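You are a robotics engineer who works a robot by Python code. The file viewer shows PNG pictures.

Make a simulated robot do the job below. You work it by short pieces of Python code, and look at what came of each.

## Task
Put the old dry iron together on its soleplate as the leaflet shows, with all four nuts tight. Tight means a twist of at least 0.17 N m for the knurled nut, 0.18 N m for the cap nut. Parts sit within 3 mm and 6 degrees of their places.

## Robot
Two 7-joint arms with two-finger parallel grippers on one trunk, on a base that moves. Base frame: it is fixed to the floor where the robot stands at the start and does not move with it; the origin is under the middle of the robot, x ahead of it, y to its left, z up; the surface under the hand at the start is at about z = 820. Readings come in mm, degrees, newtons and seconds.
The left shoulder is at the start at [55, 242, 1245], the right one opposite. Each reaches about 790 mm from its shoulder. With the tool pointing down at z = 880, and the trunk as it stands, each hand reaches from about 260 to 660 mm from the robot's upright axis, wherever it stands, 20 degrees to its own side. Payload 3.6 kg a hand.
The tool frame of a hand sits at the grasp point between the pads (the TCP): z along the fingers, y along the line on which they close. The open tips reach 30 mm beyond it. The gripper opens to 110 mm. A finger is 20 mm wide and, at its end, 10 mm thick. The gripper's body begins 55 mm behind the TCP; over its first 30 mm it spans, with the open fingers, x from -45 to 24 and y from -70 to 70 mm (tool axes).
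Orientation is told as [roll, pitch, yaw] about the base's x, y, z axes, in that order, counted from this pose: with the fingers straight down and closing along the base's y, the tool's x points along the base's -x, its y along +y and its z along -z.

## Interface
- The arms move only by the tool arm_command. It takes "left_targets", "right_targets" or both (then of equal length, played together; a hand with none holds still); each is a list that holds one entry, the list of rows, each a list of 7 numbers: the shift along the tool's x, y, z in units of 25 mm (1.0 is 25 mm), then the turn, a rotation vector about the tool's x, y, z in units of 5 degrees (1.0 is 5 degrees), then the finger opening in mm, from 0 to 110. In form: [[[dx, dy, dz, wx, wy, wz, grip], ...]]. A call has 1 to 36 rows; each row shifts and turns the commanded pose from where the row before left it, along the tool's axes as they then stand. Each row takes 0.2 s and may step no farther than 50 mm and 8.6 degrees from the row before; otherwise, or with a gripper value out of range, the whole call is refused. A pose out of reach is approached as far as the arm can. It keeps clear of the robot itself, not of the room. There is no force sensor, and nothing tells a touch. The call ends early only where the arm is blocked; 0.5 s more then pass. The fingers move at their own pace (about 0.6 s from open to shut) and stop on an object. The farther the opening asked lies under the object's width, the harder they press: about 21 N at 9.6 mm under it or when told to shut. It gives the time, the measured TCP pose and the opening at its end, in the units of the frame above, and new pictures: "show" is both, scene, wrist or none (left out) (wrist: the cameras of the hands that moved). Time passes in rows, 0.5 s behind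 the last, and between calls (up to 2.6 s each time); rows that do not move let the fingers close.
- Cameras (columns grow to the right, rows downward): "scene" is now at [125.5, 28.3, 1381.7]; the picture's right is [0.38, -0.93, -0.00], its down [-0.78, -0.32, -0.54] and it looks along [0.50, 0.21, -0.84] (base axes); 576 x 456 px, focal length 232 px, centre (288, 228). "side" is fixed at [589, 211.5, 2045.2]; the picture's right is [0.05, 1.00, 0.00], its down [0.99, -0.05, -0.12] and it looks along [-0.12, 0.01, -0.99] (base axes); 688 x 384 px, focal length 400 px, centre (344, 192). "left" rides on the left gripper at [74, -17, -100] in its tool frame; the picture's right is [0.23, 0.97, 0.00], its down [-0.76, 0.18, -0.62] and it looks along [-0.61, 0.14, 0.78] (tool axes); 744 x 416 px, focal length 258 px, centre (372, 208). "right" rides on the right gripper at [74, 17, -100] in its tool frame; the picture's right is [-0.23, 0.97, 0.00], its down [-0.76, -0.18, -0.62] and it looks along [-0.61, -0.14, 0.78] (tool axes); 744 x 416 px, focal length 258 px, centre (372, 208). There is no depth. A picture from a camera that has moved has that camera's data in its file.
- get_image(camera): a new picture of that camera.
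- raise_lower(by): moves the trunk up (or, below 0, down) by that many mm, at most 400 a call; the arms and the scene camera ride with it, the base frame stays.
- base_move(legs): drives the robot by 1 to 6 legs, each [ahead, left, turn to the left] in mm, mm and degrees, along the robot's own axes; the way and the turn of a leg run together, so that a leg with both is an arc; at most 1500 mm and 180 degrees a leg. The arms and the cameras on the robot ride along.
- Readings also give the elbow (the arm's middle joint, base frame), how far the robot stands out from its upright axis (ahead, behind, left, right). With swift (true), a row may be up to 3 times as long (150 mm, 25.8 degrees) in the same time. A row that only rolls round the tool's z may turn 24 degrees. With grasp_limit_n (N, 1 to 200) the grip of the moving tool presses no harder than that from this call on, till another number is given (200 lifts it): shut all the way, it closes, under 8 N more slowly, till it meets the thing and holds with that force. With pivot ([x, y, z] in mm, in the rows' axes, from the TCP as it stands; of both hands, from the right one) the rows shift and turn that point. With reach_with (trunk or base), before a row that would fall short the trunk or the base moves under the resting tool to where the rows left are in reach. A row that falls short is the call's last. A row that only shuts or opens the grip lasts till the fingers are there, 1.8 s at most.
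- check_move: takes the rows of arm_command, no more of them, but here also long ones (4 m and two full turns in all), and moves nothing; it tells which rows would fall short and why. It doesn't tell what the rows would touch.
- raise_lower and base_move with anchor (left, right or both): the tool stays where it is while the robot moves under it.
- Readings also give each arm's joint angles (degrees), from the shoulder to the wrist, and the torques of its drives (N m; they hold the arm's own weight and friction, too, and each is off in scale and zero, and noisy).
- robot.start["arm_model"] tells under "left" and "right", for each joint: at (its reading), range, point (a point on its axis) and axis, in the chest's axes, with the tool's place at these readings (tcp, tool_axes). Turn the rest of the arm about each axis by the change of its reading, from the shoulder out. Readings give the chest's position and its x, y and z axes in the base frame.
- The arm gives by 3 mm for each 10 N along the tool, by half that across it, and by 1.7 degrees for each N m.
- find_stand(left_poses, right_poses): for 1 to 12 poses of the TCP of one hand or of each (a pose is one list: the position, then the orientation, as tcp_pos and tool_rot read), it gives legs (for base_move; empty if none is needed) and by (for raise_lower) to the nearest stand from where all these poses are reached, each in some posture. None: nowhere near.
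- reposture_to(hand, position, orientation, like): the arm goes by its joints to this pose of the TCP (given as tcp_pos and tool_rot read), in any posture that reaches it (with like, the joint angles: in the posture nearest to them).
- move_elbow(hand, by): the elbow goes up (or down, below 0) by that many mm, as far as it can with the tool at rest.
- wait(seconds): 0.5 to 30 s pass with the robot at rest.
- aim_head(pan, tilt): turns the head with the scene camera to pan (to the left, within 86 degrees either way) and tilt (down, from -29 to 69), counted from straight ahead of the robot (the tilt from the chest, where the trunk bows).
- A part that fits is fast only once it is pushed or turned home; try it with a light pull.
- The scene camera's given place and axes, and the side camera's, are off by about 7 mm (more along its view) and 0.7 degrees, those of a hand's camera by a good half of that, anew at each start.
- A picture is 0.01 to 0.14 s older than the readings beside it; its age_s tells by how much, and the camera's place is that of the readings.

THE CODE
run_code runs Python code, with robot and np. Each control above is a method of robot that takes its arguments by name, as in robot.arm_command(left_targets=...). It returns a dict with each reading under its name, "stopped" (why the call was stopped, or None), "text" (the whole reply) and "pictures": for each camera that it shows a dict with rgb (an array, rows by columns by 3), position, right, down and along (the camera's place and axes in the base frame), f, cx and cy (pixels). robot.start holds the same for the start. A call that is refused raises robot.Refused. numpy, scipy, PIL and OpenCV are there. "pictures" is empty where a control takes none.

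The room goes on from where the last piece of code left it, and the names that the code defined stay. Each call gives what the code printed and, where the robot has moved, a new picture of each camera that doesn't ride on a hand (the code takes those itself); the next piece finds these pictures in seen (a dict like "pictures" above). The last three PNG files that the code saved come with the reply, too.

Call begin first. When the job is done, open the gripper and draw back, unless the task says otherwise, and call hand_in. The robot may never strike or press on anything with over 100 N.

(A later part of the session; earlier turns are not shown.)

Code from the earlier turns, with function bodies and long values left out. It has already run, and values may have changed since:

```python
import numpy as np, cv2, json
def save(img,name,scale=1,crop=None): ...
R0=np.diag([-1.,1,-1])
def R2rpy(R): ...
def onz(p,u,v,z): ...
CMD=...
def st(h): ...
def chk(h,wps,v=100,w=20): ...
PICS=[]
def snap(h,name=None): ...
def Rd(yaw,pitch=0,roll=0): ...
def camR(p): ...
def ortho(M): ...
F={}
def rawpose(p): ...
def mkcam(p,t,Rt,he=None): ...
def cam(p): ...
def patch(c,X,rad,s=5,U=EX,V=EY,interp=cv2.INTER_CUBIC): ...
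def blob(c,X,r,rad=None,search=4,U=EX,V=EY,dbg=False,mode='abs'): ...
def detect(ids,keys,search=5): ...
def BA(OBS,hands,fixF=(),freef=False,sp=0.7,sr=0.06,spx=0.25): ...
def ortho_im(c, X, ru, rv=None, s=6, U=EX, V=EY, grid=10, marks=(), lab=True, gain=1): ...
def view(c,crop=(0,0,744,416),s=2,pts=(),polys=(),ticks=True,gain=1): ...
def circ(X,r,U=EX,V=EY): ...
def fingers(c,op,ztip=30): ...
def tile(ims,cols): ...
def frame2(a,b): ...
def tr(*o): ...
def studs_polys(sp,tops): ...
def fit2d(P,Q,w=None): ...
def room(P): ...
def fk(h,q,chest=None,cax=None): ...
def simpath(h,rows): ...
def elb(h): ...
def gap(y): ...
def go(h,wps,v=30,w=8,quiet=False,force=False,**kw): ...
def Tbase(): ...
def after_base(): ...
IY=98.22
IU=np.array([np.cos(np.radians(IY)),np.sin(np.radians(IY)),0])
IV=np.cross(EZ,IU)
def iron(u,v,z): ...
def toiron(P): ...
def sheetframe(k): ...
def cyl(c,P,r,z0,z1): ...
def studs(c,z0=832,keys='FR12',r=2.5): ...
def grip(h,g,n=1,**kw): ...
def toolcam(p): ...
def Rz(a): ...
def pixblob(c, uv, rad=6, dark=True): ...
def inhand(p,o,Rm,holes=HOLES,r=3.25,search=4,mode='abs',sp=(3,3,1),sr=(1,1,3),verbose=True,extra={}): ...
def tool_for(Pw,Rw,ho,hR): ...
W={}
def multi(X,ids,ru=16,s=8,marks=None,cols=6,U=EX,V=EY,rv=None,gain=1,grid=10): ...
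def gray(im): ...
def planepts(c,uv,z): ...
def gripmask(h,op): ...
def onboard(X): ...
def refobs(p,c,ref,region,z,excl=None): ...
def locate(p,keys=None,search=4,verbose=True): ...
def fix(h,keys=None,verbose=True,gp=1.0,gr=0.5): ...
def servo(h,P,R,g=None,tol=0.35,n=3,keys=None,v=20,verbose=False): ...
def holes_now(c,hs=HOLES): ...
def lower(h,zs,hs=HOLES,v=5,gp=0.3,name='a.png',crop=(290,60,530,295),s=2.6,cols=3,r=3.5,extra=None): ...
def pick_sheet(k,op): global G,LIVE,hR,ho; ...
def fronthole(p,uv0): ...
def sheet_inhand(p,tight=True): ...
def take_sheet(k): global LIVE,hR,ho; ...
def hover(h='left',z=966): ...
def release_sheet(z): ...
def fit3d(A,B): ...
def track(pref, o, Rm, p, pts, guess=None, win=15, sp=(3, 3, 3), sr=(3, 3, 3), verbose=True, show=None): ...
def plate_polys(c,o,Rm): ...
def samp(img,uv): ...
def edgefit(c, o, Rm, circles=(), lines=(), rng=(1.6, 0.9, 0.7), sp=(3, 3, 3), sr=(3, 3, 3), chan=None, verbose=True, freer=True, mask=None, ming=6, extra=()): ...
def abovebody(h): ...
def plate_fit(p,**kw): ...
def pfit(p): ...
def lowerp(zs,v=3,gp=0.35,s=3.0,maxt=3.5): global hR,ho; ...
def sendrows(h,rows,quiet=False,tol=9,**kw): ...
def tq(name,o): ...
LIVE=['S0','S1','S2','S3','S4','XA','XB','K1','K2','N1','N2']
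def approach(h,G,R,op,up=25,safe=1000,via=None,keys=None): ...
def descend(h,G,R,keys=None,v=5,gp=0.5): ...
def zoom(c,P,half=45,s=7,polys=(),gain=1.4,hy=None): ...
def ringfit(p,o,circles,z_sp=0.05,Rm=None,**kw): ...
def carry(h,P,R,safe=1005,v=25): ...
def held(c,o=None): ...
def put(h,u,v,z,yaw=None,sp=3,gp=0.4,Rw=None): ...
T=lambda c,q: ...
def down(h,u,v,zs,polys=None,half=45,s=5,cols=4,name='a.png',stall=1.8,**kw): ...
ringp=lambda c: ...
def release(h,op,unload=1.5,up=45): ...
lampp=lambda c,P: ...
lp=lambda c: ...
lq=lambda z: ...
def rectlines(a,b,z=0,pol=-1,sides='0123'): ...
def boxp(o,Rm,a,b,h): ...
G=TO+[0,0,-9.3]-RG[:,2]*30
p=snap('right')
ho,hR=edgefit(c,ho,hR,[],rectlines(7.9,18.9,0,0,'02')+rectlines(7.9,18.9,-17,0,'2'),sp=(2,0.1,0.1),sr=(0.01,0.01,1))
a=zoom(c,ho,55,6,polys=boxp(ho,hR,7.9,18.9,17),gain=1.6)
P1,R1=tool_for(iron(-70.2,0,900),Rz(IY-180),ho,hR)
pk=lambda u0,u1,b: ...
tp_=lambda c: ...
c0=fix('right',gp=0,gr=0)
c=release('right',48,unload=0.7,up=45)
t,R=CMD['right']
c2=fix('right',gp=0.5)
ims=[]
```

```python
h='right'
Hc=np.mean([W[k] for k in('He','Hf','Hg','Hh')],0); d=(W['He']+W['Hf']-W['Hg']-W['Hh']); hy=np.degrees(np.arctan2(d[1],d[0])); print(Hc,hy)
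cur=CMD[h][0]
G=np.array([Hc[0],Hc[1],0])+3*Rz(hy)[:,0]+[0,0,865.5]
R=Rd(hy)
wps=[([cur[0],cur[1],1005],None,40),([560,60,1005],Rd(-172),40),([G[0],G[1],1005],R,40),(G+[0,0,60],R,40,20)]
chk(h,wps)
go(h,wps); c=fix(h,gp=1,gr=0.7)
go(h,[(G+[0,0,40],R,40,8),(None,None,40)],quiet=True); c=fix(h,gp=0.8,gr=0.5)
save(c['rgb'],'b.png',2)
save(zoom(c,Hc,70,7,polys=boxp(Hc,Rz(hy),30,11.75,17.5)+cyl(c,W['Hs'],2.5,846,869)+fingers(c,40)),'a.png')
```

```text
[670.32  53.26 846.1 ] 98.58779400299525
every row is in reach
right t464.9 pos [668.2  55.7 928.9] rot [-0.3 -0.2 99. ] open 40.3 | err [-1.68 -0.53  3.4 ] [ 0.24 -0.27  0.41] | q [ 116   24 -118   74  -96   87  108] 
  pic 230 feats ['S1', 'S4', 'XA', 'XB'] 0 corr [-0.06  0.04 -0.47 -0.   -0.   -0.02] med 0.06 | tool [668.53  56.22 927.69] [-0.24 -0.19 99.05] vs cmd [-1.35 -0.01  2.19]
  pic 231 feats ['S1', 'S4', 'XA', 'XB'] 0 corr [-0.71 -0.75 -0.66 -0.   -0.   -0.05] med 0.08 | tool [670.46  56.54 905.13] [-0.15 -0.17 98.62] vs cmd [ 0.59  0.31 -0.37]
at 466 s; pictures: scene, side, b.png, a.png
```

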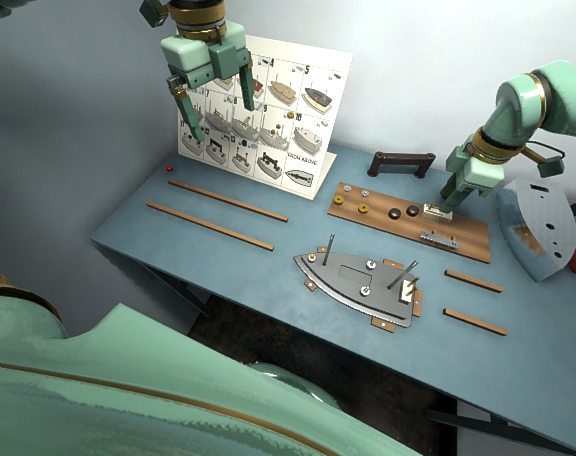

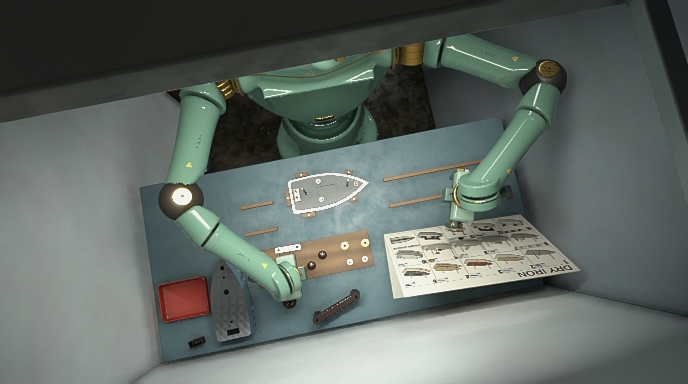

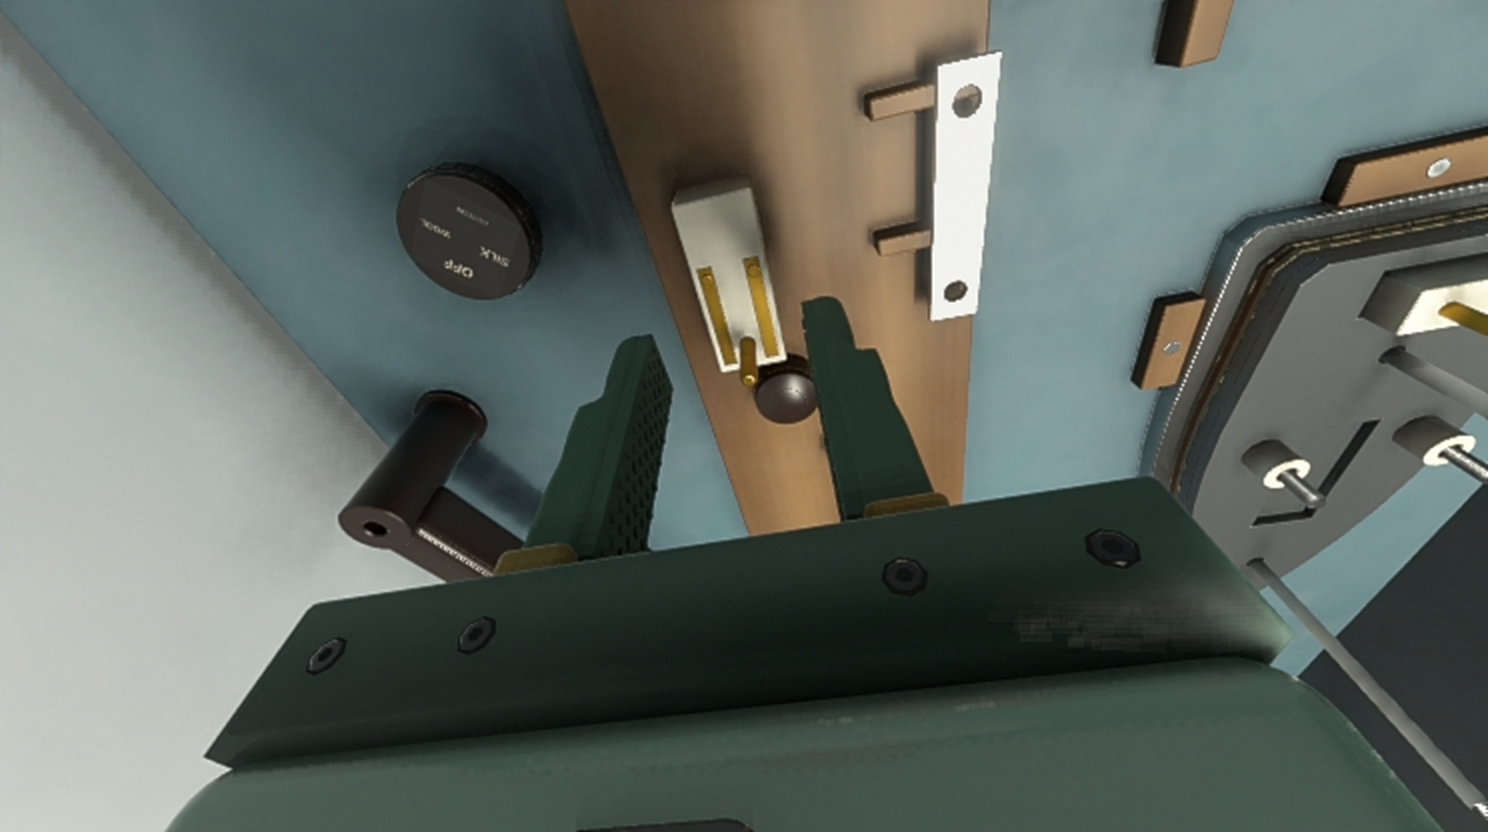

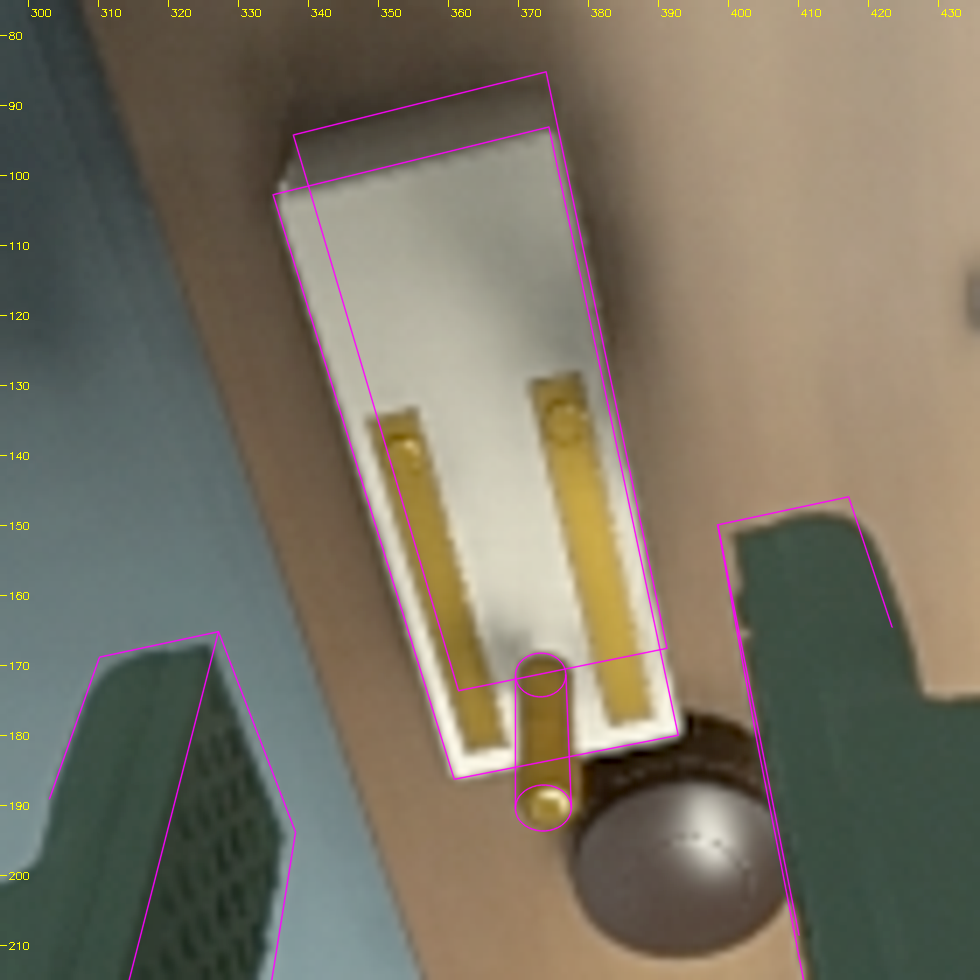

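```python
o,Rm=edgefit(c,Hc,Rz(hy),lines=rectlines(30,11.75),sp=(2,2,0.3),sr=(0.01,0.01,2))
print('knob',onz(c,232,116,840),onz(c,265,130,840))
Hc2=o;HR=Rm;hy=np.degrees(np.arctan2(Rm[1,0],Rm[0,0]))
G=np.array([o[0],o[1],865.5])+3*Rm[:,0];R=Rd(hy)
go(h,[(G+[0,0,15],R,38,6),(None,None,38)],quiet=True); c=fix(h,gp=0.6,gr=0.4)
c=descend(h,G,R); print(c['t']-G)
o,Rm=edgefit(c,Hc2,HR,lines=rectlines(30,11.75),sp=(2,2,0.3),sr=(0.01,0.01,2))
i1=zoom(c,Hc,80,6,polys=boxp(o,Rm,30,11.75,17.5)+fingers(c,38))
grip(h,12,2); c2=fix(h,gp=0)
ho=c['R'].T@(o-c['t']);hR=c['R'].T@Rm;print(ho)
ho,hR=edgefit(toolcam(PICS[-1]),ho*[1,0,1],hR,lines=rectlines(30,11.75,sides='02'),sp=(1,0.3,0.3),sr=(0.5,0.3,0.5))
i2=zoom(c2,Hc,80,6,polys=boxp(T(c2,(0,0,0)),c2['R']@hR,30,11.75,17.5))
save(tile([i1,i2],2),'a.png')
```

```text
edgefit o [670.08  53.49 846.27] rpy [-0.    0.   98.63] dr [] n 64 / 66 med 0.216
knob [752.51  29.91 840.  ] [735.11  40.32 840.  ]
  pic 232 feats ['XA', 'XB'] 0 corr [ 0.02  0.24  0.09 -0.   -0.   -0.02] med 0.06 | tool [669.72  56.39 880.25] [-0.2   0.12 98.59] vs cmd [ 0.09 -0.07 -0.25]
  pic 233 feats ['XA', 'XB'] 0 corr [-0.84 -0.4  -0.88 -0.01 -0.   -0.01] med 0.09 | tool [669.59  56.28 864.73] [-0.28  0.15 98.57] vs cmd [-0.04 -0.17 -0.77]
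[-0.04 -0.17 -0.77]
   edgefit o [670.03  53.37 845.73] rpy [-0.    0.   98.77] dr [] n 64 / 66 med 0.174
   grip 12 -> 23.1
  pic 234 feats ['XA', 'XB'] 0 corr [-0.54 -0.19 -1.49 -0.01 -0.   -0.02] med 0.12 | tool [669.46  56.11 864.86] [ 0.28  0.27 98.59] vs cmd [-0.15 -0.26 -0.26]
[ 2.89  0.09 19.  ]
   edgefit o [ 2.6   0.   19.11] rpy [ 0.39  0.03 -0.08] dr [] n 16 / 18 med 0.096
at 469 s; pictures: scene, side, a.png
```

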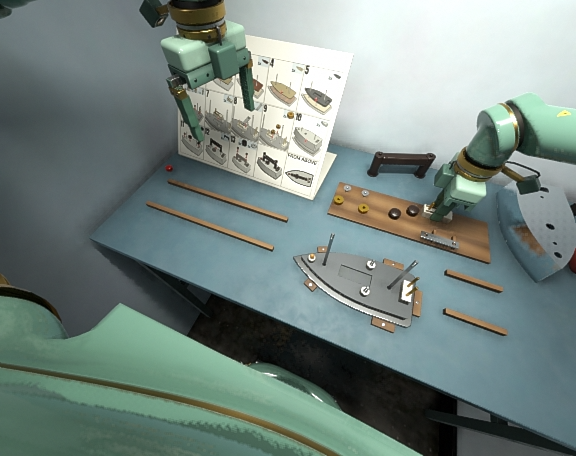

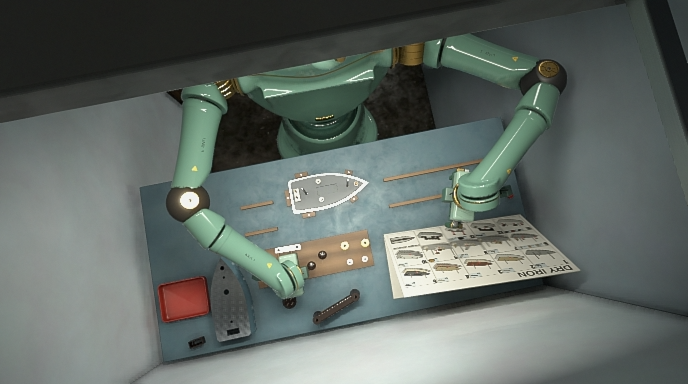

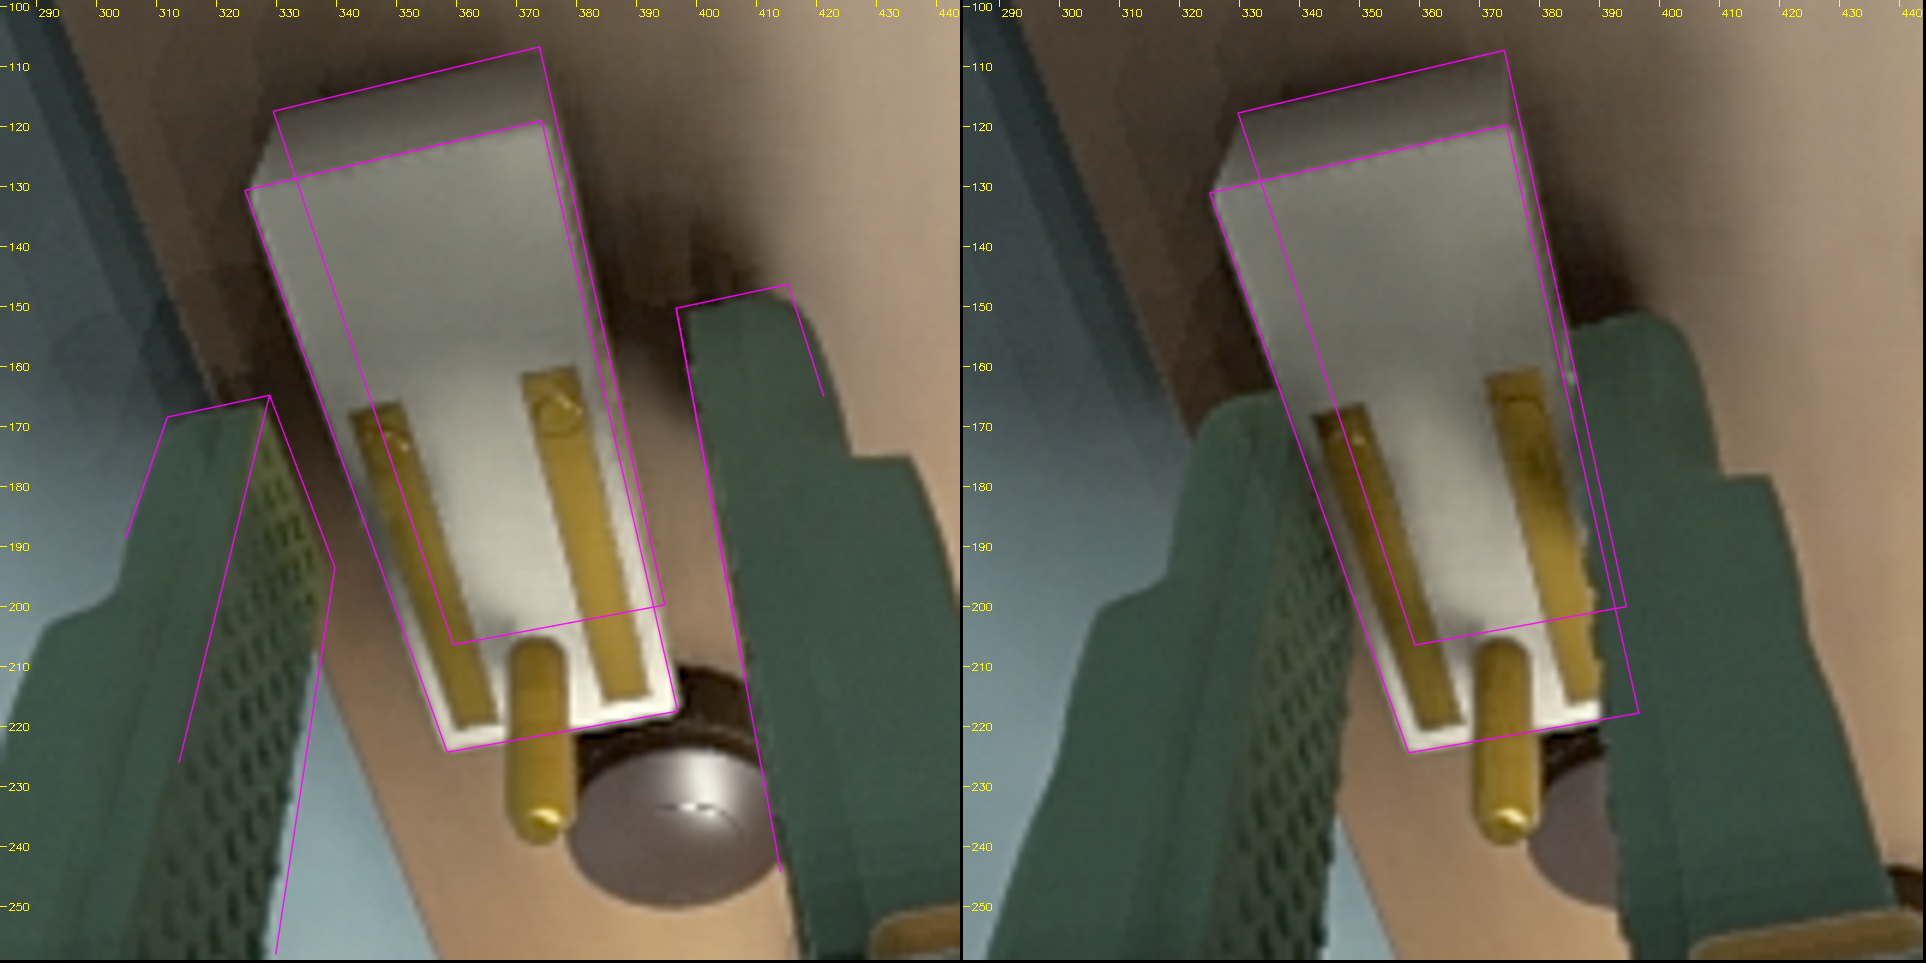

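```python
t,R=CMD[h]
go(h,[(t+[0,0,12],None,None,4),(t+[0,0,35],None,None,10),(None,None,None)],quiet=True); c=fix(h,gp=0.5)
ho,hR=edgefit(toolcam(PICS[-1]),ho,hR,lines=rectlines(30,11.75,sides='02'),sp=(1,0.3,0.3),sr=(0.5,0.5,0.5))
i1=zoom(c,T(c,(0,0,0)),80,5,polys=boxp(T(c,(0,0,0)),c['R']@hR,30,11.75,17.5))
P1,R1=tool_for(iron(21.7,0,900),Rz(IY),ho,hR)
c=carry(h,P1+[0,0,70],R1,safe=1012)
pk=[np.array([iron(*q,845.6) for q in [(-9,12.7),(52.3,12.7),(52.3,-12.7),(-9,-12.7),(-9,12.7)]])]
i2=zoom(c,iron(21.7,0,846),80,5,polys=boxp(T(c,(0,0,0)),c['R']@hR,30,11.75,17.5)+pk+studs(c,846))
save(tile([i1,i2],2),'a.png'); save(c['rgb'],'b.png',2); print(held(c))
```

```text
pic 235 feats ['S1', 'XA', 'XB'] 0 corr [-0.31 -0.13 -0.5  -0.01 -0.01  0.03] med 0.11 | tool [669.98  56.92 899.4 ] [ 0.31  0.33 98.62] vs cmd [ 0.37  0.55 -0.71]
   edgefit o [ 2.56  0.   19.16] rpy [0.33 0.24 0.06] dr [] n 14 / 18 med 0.201
  pic 236 feats ['S2', 'S4', 'N1', 'N2'] 0 corr [-0.27 -0.23 -0.26  0.   -0.01 -0.02] med 0.08 | tool [429.44 161.11 988.59] [-0.54 -0.57 98.04] vs cmd [ 0.15 -1.16 -0.58]
[ 20.64  -0.05 969.41]
at 475 s; pictures: scene, side, a.png, b.png
```

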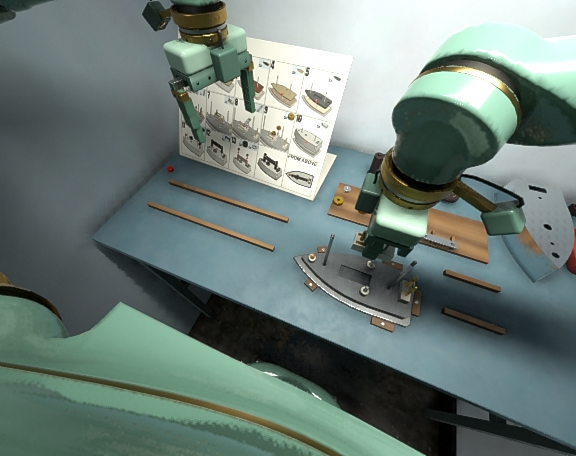

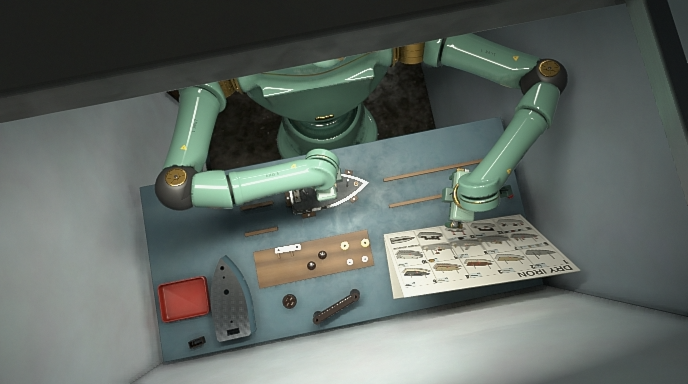

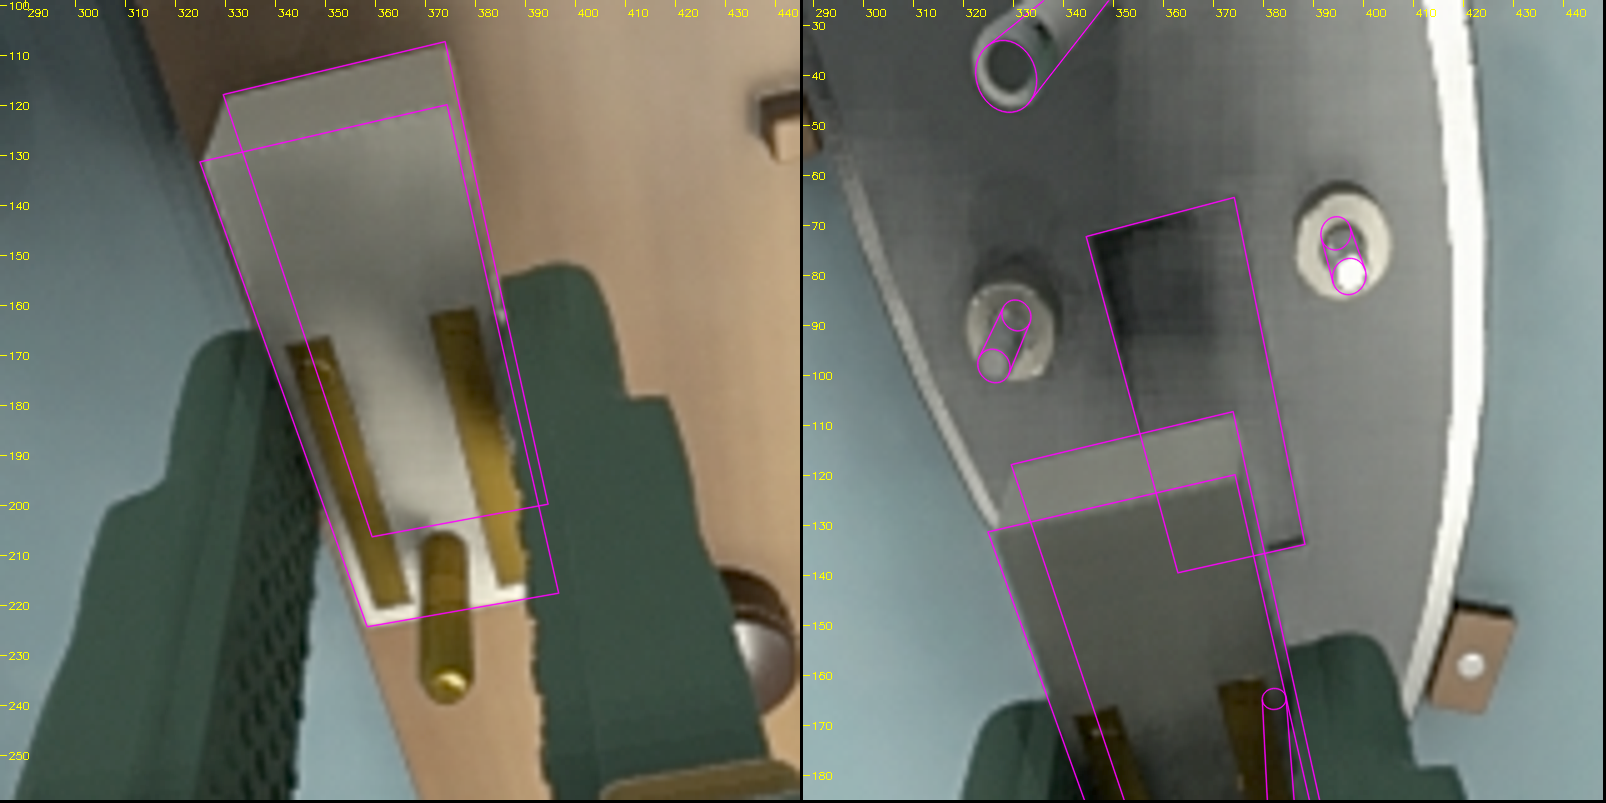

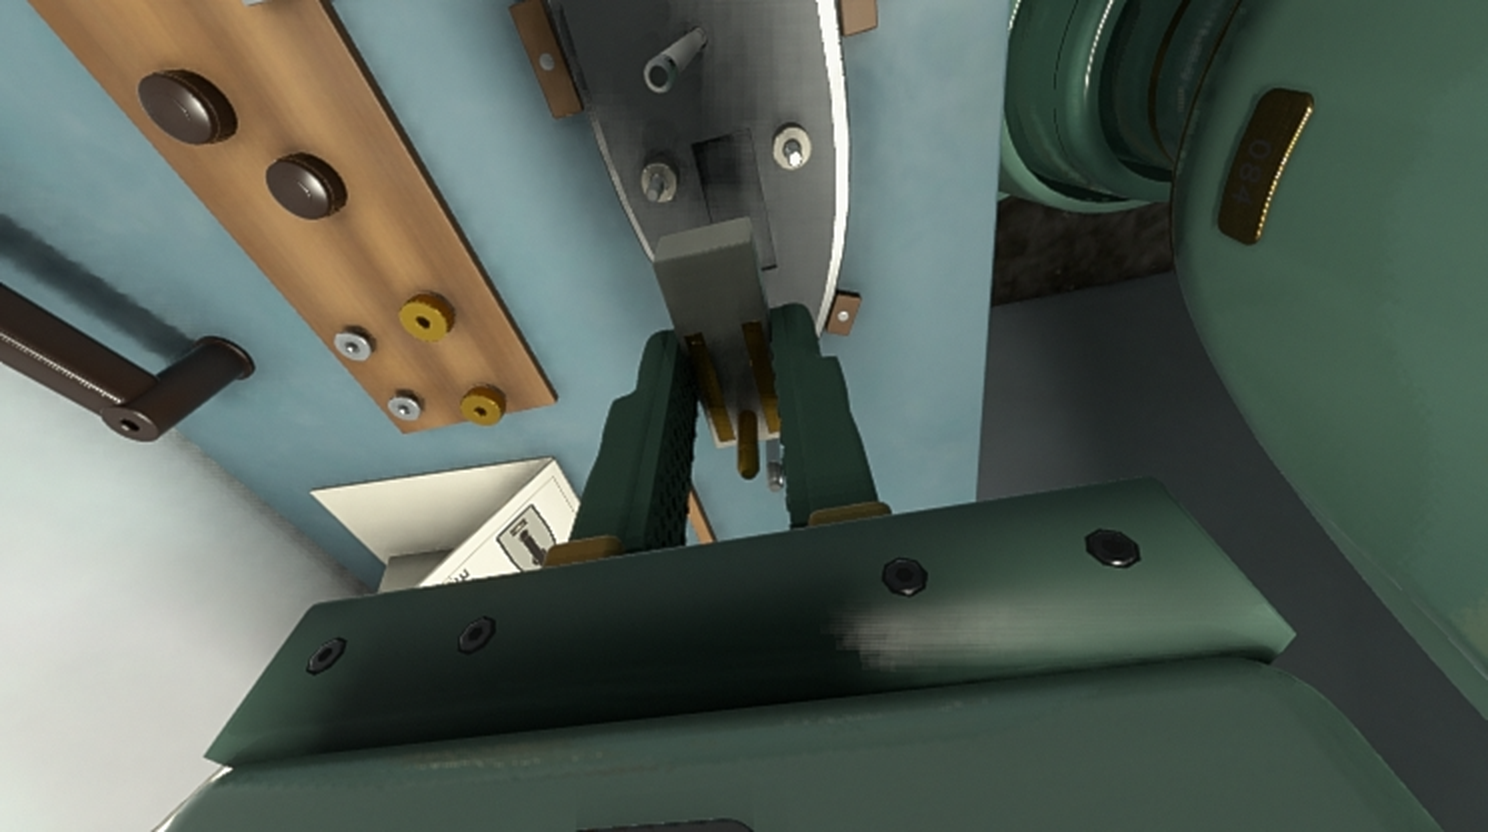

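```python
pol=lambda c: boxp(T(c,(0,0,0)),c['R']@hR,30,11.75,17.5)+[(p,(0,255,0)) for p in pk]
for z in (940,905): put(h,21.7,0,z,sp=10,gp=0.6)
c=down(h,21.7,0,[880,871,866.5],pol,half=80,s=4,cols=3,gp=0.35)
print(R2rpy(c['R']@hR@R0))
```

```text
put 940 237 part at [ 22.41   0.02 940.35] e [-0.15  0.71  0.35] open 23.1 tau [13.31  7.29 -1.6 ]
  put 905 238 part at [ 21.54   0.19 905.13] e [-0.19 -0.18  0.13] open 23.1 tau [13.37  7.27 -1.1 ]
  put 880 239 part at [ 22.22  -0.65 880.34] e [0.53 0.62 0.34] open 23.1 tau [14.1   7.46 -0.72]
  put 871 240 part at [ 22.72  -1.78 870.59] e [ 1.58  1.28 -0.41] open 23.1 tau [13.73  7.31 -0.62]
  put 866.5 241 part at [ 22.06  -0.2  866.31] e [ 0.12  0.4  -0.19] open 23.1 tau [13.47  7.18 -0.85]
[-0.11  0.04 97.97]
at 482 s; pictures: scene, side, a.png
```

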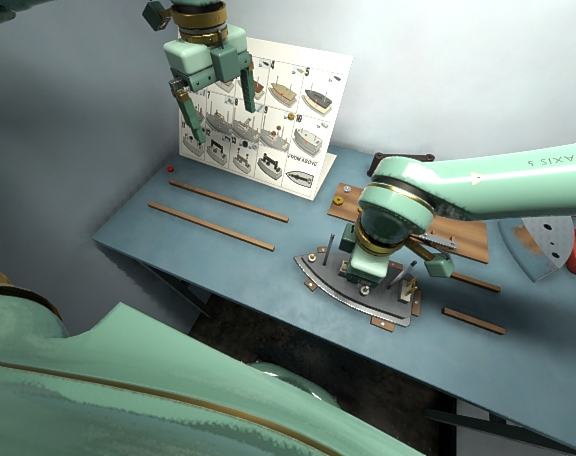

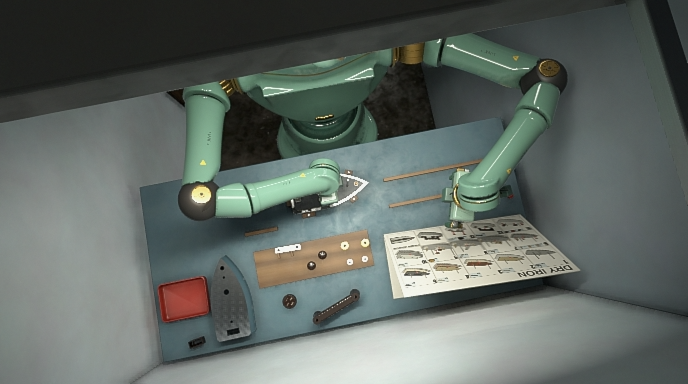

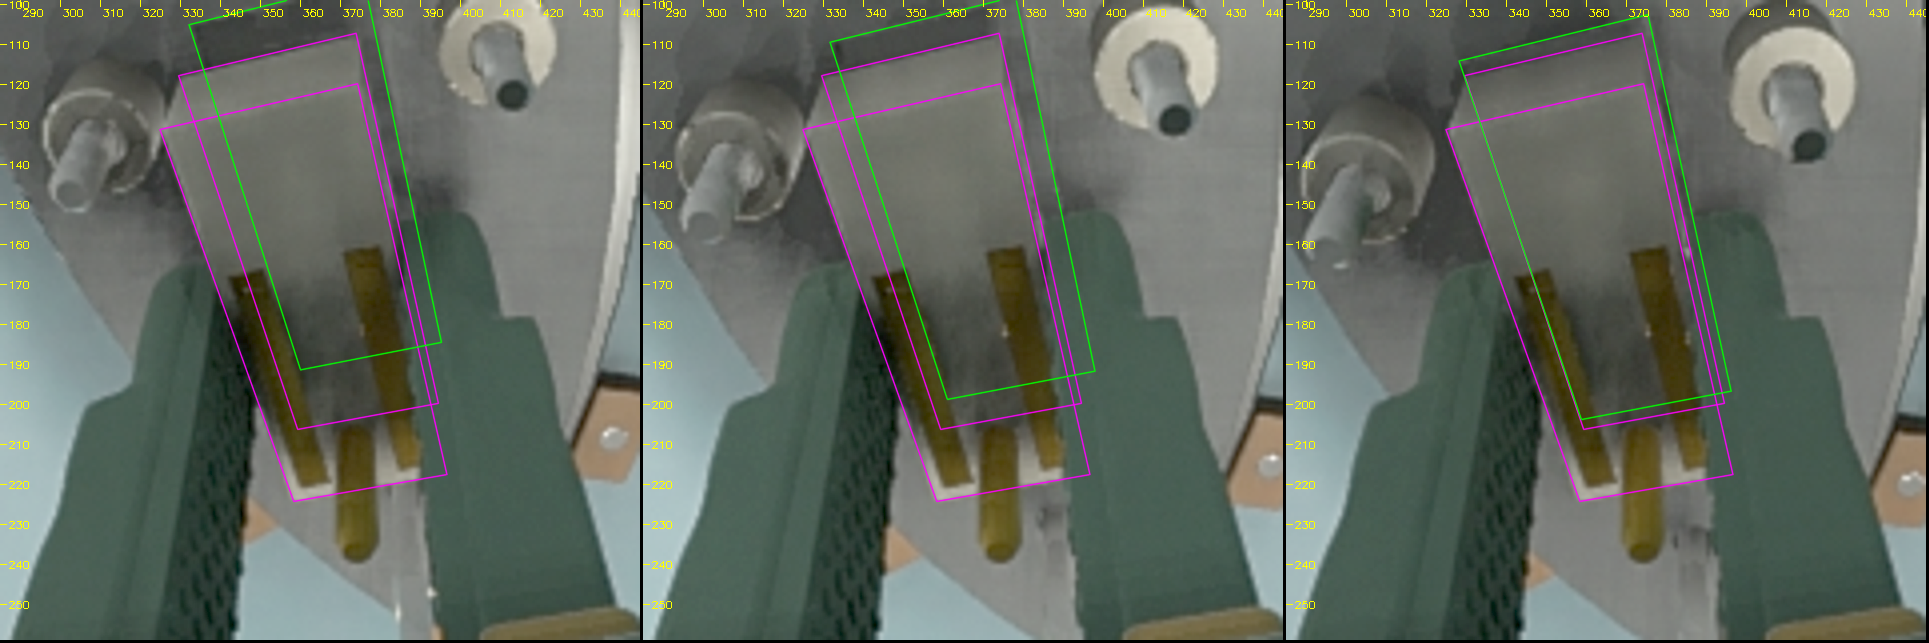

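```python
c=down(h,21.7,0,[864,862,860,858.5,857.3],pol,half=80,s=4,cols=3,gp=0.3,stall=1.2)
print(R2rpy(c['R']@hR@R0))
print(edgefit(toolcam(PICS[-1]),ho,hR,lines=rectlines(30,11.75,sides='02'),sp=(1,0.3,1),sr=(0.5,1,0.5))[0])
```

```text
put 864 242 part at [ 21.87  -0.31 864.08] e [0.24 0.18 0.08] open 23.1 tau [13.8   7.24 -0.35]
  put 862 243 part at [ 21.61   0.29 862.36] e [-0.33 -0.12  0.36] open 23.1 tau [13.91  7.32 -0.47]
  put 860 244 part at [ 21.52   0.56 859.75] e [-0.53 -0.24 -0.25] open 23.1 tau [13.78  7.31 -0.77]
  put 858.5 245 part at [ 21.56  -0.   859.27] e [-0.01 -0.11  0.76] open 23.1 tau [13.32  6.5   0.05]
  put 857.3 246 part at [ 21.4    0.06 859.18] e [ 0.   -0.23  1.88] open 23.1 tau [12.76  6.26 -0.66]
  STALL
[ 0.05  0.21 97.96]
   edgefit o [ 2.67  0.   19.11] rpy [0.28 0.1  0.14] dr [] n 16 / 18 med 0.126
[ 2.67  0.   19.11]
at 484 s; pictures: scene, side, a.png
```

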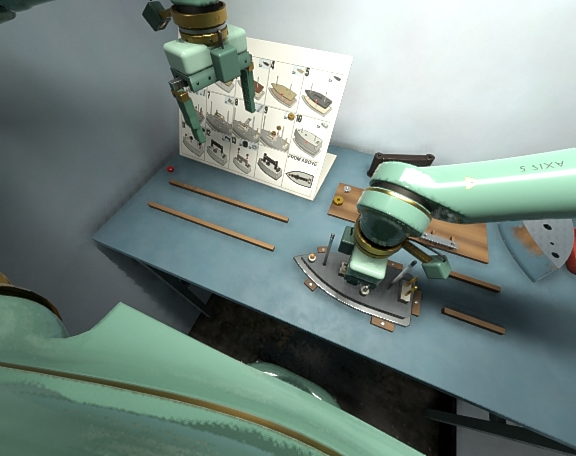

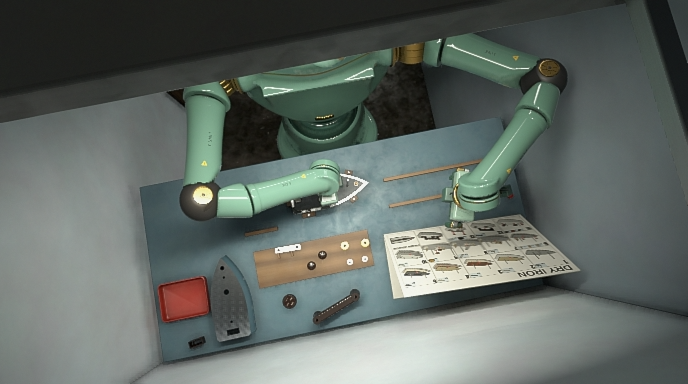

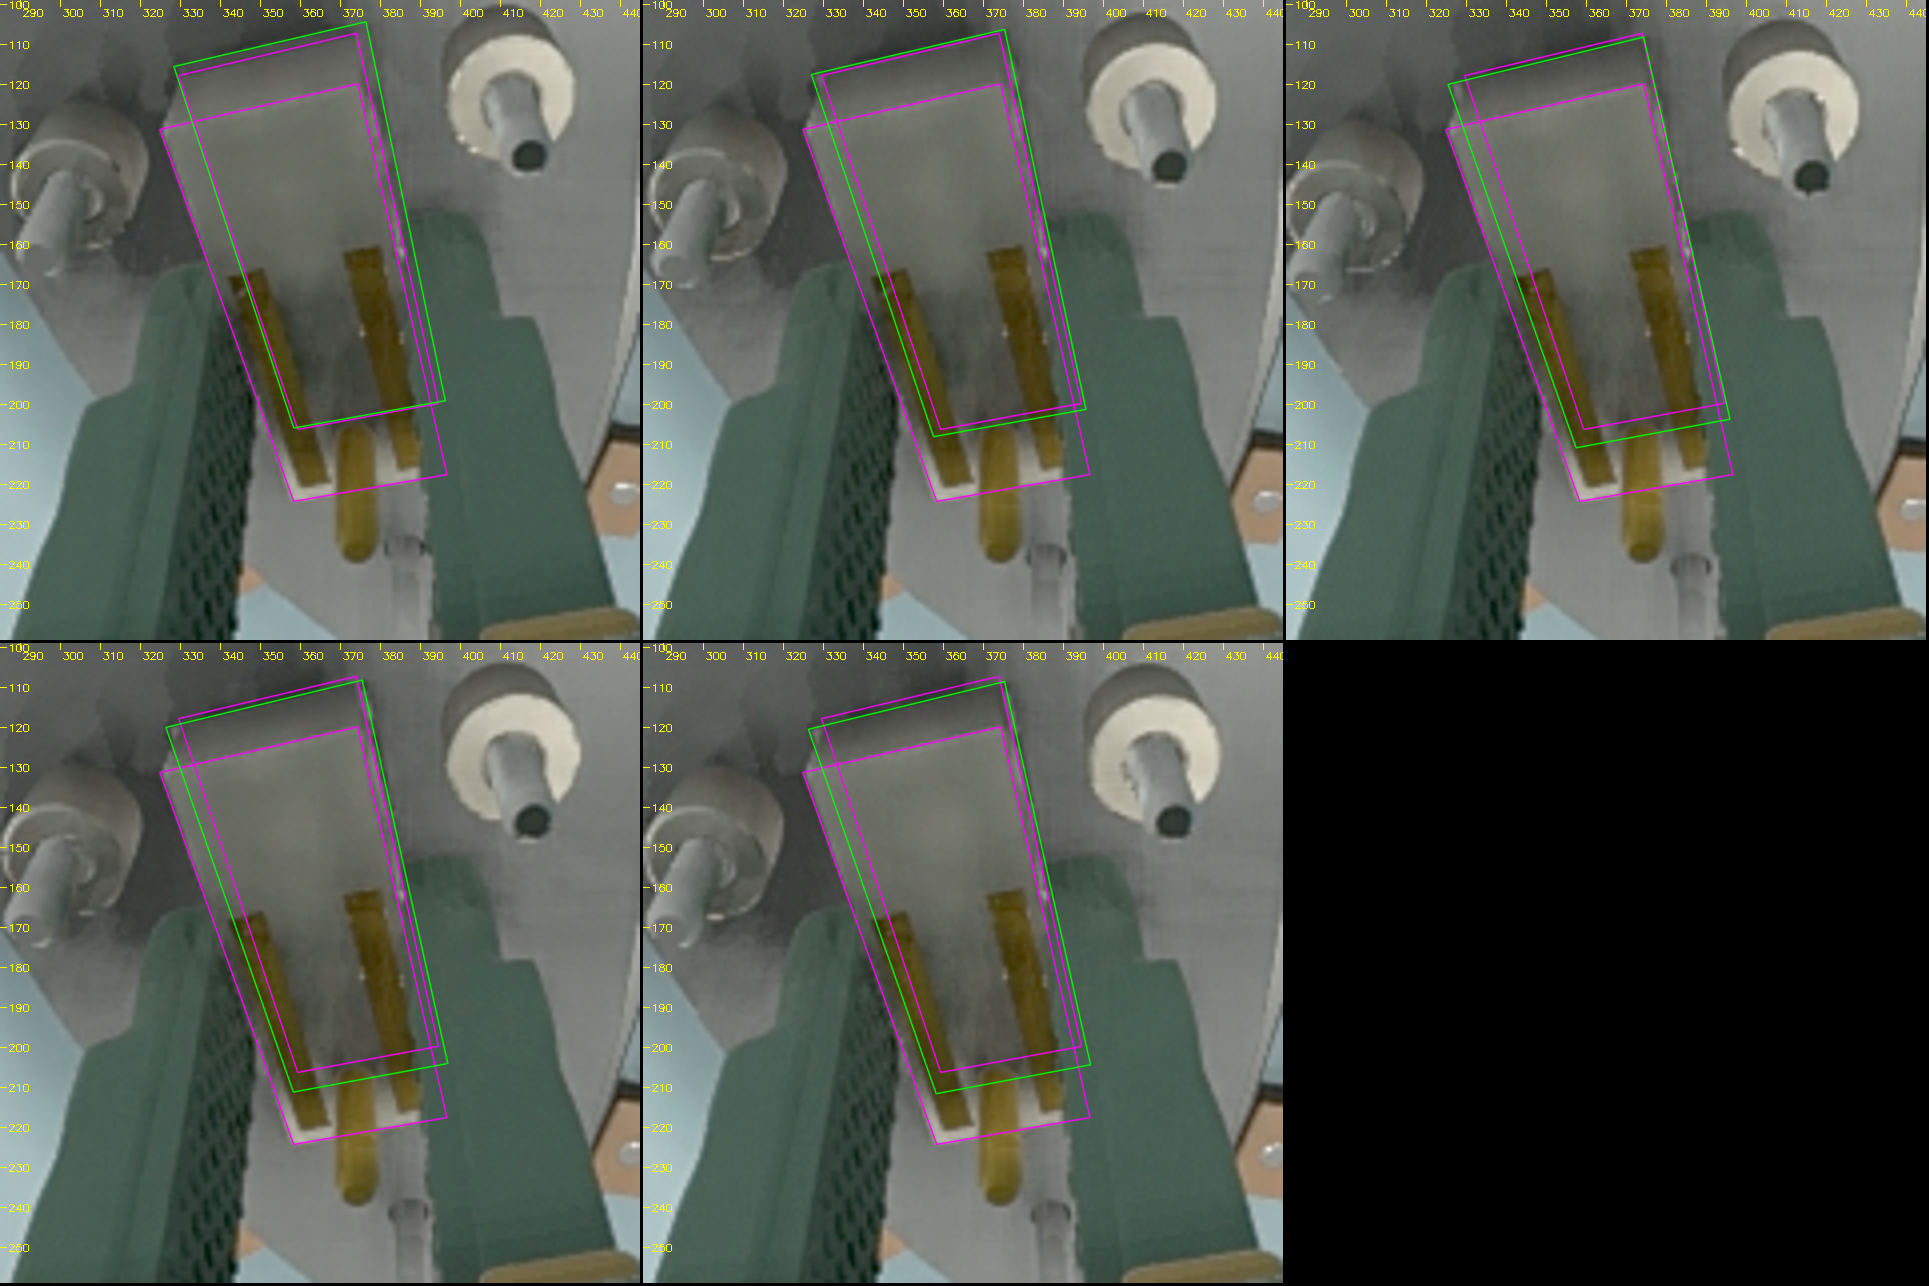

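```python
c=release(h,36,unload=1.4,up=45)
o,Rm=edgefit(c,iron(21.5,0,859.2),Rz(IY),lines=rectlines(30,11.75,pol=0),sp=(2,2,0.3),sr=(0.01,0.01,2)); print(toiron(o))
i1=zoom(c,iron(21.5,0,859),80,5,polys=boxp(iron(21.5,0,859.2),Rz(IY),30,11.75,13.6))
Sc=(F['XA']+F['XB'])/2; d=F['XA']-F['XB']; sy=np.degrees(np.arctan2(d[1],d[0])); print(Sc,sy,np.linalg.norm(d))
G=np.array([Sc[0],Sc[1],Sc[2]+23]); R=Rd(sy+90)
c=approach(h,G,R,92,up=25,safe=1005)
SR=Rz(sy-90)   # strap frame: x across, y along
o,Rm=edgefit(c,Sc,SR,circles=[((0,28,0),3.75,0),((0,-28,0),3.75,0)],lines=rectlines(7.5,38,pol=0),sp=(2,2,0.3),sr=(0.01,0.01,2))
i2=zoom(c,Sc,100,5,polys=boxp(o,Rm,7.5,38,3)+fingers(c,92),hy=80)
save(tile([i1,i2],2),'a.png'); save(c['rgb'],'b.png',2)
```

```text
grip 36 -> 36.2
   edgefit o [429.81 159.36 859.61] rpy [-0.    0.   98.61] dr [] n 64 / 66 med 0.15
[ 21.23   0.   859.61]
[599.85  34.03 841.17] 96.70541798066904 55.72683539330734
  pic 249 feats ['S4', 'N1', 'N2'] 0 corr [-0.4   0.6  -0.13  0.03 -0.01  0.  ] med 0.16 | tool [599.76  34.03 888.97] [  -0.12   -0.11 -173.07] vs cmd [-0.09 -0.   -0.2 ]
   edgefit o [599.83  34.15 840.94] rpy [-0.    0.    6.76] dr [0.08 0.03] n 119 / 120 med 0.24899999999999997
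at 493 s; pictures: scene, side, b.png
```

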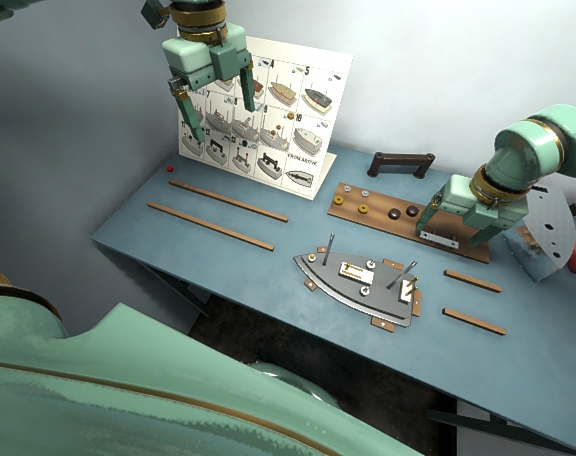

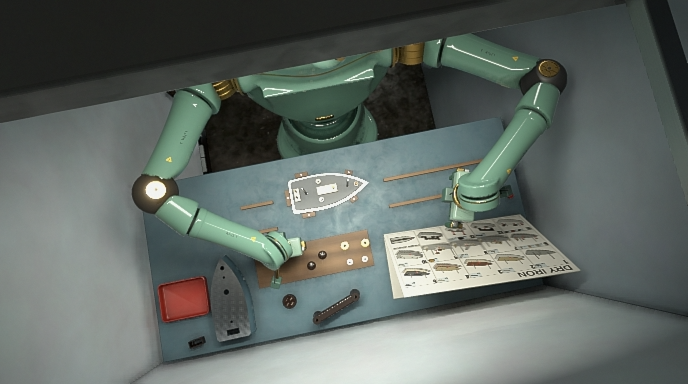

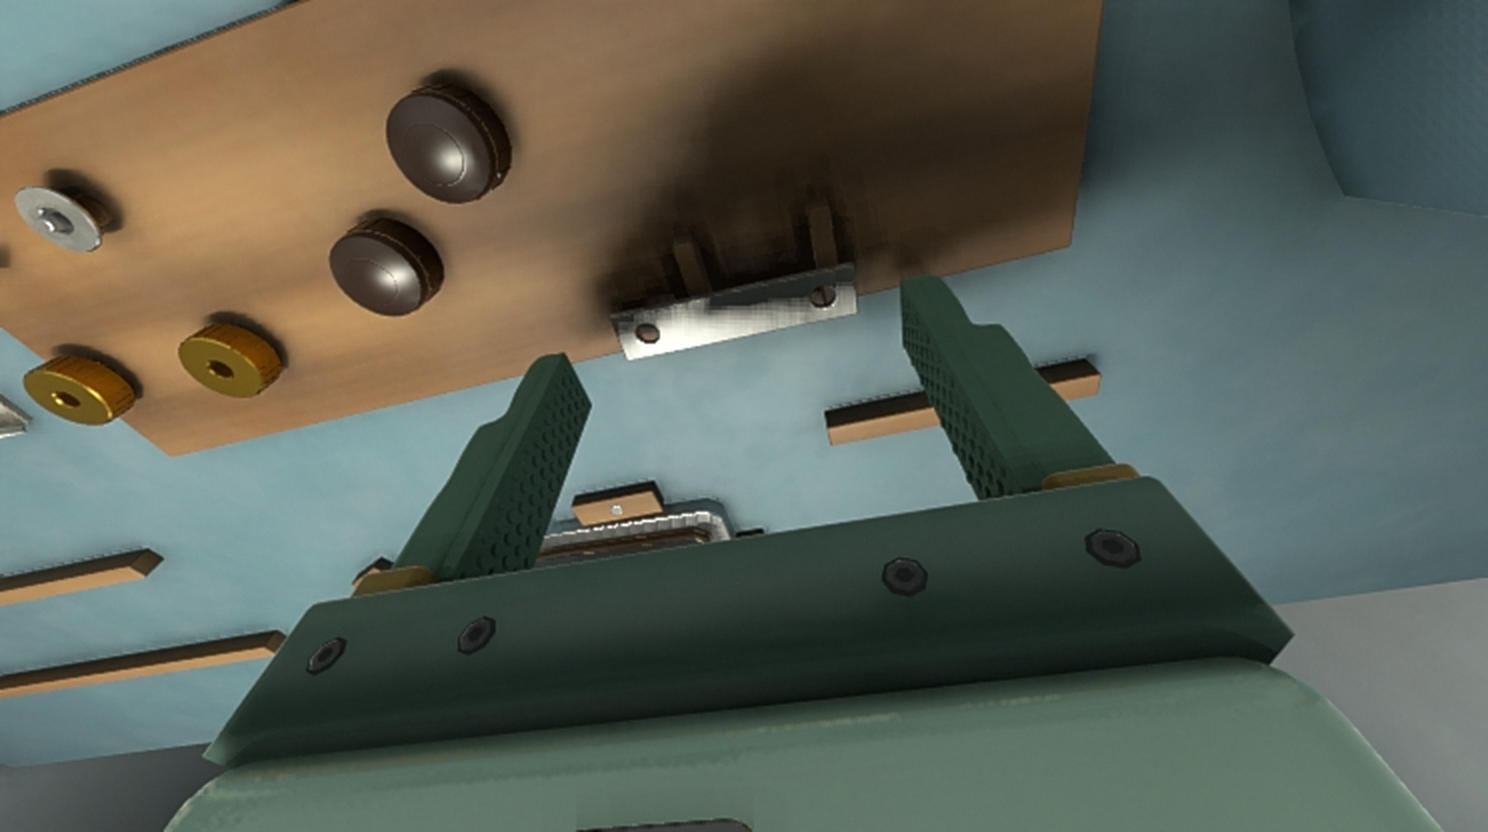

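```python
So,SR=o,Rm
G=np.array([So[0],So[1],841.1+23]); R=Rd(np.degrees(np.arctan2(SR[1,0],SR[0,0]))-180)
LIVE=[k for k in LIVE if k not in('XA','XB')]
c=descend(h,G,R); print(c['t']-G)
scirc=[((0,28,0),3.75,0),((0,-28,0),3.75,0)]
o,Rm=edgefit(c,So,SR,circles=scirc,lines=rectlines(7.5,38,pol=0),sp=(2,2,0.3),sr=(0.01,0.01,2))
i1=zoom(c,So,110,4,polys=boxp(o,Rm,7.5,38,3)+fingers(c,92),hy=60)
grip(h,64,2,grasp_limit_n=200); c2=fix(h,gp=0)
ho=c['R'].T@(o-c['t']);hR=c['R'].T@Rm;print(ho)
ho,hR=edgefit(toolcam(PICS[-1]),ho*[1,0,1],hR,circles=scirc,lines=rectlines(7.5,38,pol=0,sides='02'),sp=(1,0.5,0.3),sr=(0.5,0.3,0.5))
spol=lambda c: boxp(T(c,(0,0,0)),c['R']@hR,7.5,38,3)+[circ(T(c,(0,s*28,0)),3.75) for s in(1,-1)]
i2=zoom(c2,So,110,4,polys=spol(c2),hy=60)
t,R=CMD[h]
go(h,[(t+[0,0,10],None,None,4),(t+[0,0,30],None,None,10),(None,None,None)],quiet=True); c=fix(h,gp=0.5)
ho,hR=edgefit(toolcam(PICS[-1]),ho,hR,circles=scirc,lines=rectlines(7.5,38,pol=0,sides='02'),sp=(1,0.5,0.3),sr=(0.5,1,0.5))
i3=zoom(c,T(c,(0,0,0)),110,4,polys=spol(c),hy=60)
save(tile([i1,i2,i3],2),'a.png')
```

```text
pic 250 feats ['S4', 'N1'] 0 corr [ 0.02  0.1   0.74  0.03 -0.03  0.03] med 0.12 | tool [598.81  33.83 864.59] [  -0.11   -0.02 -173.06] vs cmd [-1.02 -0.32  0.49]
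[-1.02 -0.32  0.49]
   edgefit o [599.77  33.89 841.29] rpy [-0.    0.    6.76] dr [-0.12 -0.02] n 119 / 120 med 0.264
   grip 64 -> 75.6
  pic 251 feats ['S4', 'N1'] 0 corr [-0.05  0.21  0.51  0.03 -0.02  0.02] med 0.11 | tool [599.32  34.02 864.15] [  -0.12   -0.09 -173.03] vs cmd [ 0.01  0.03 -0.2 ]
[ 0.97  0.1  23.3 ]
   edgefit o [ 1.35 -0.02 23.28] rpy [ -0.04  24.42 179.86] dr [ 0.09 -1.04] n 100 / 108 med 0.177
  pic 252 feats ['S4', 'N1', 'N2'] 0 corr [-0.08 -0.96  0.45  0.04 -0.02  0.01] med 0.1 | tool [598.79  33.11 894.46] [  -0.13   -0.04 -173.04] vs cmd [-0.52 -0.88  0.11]
   edgefit o [ 1.13  0.07 23.49] rpy [ -0.07  20.57 179.88] dr [-0.89 -0.79] n 108 / 108 med 0.186
at 496 s; pictures: scene, side, a.png
```

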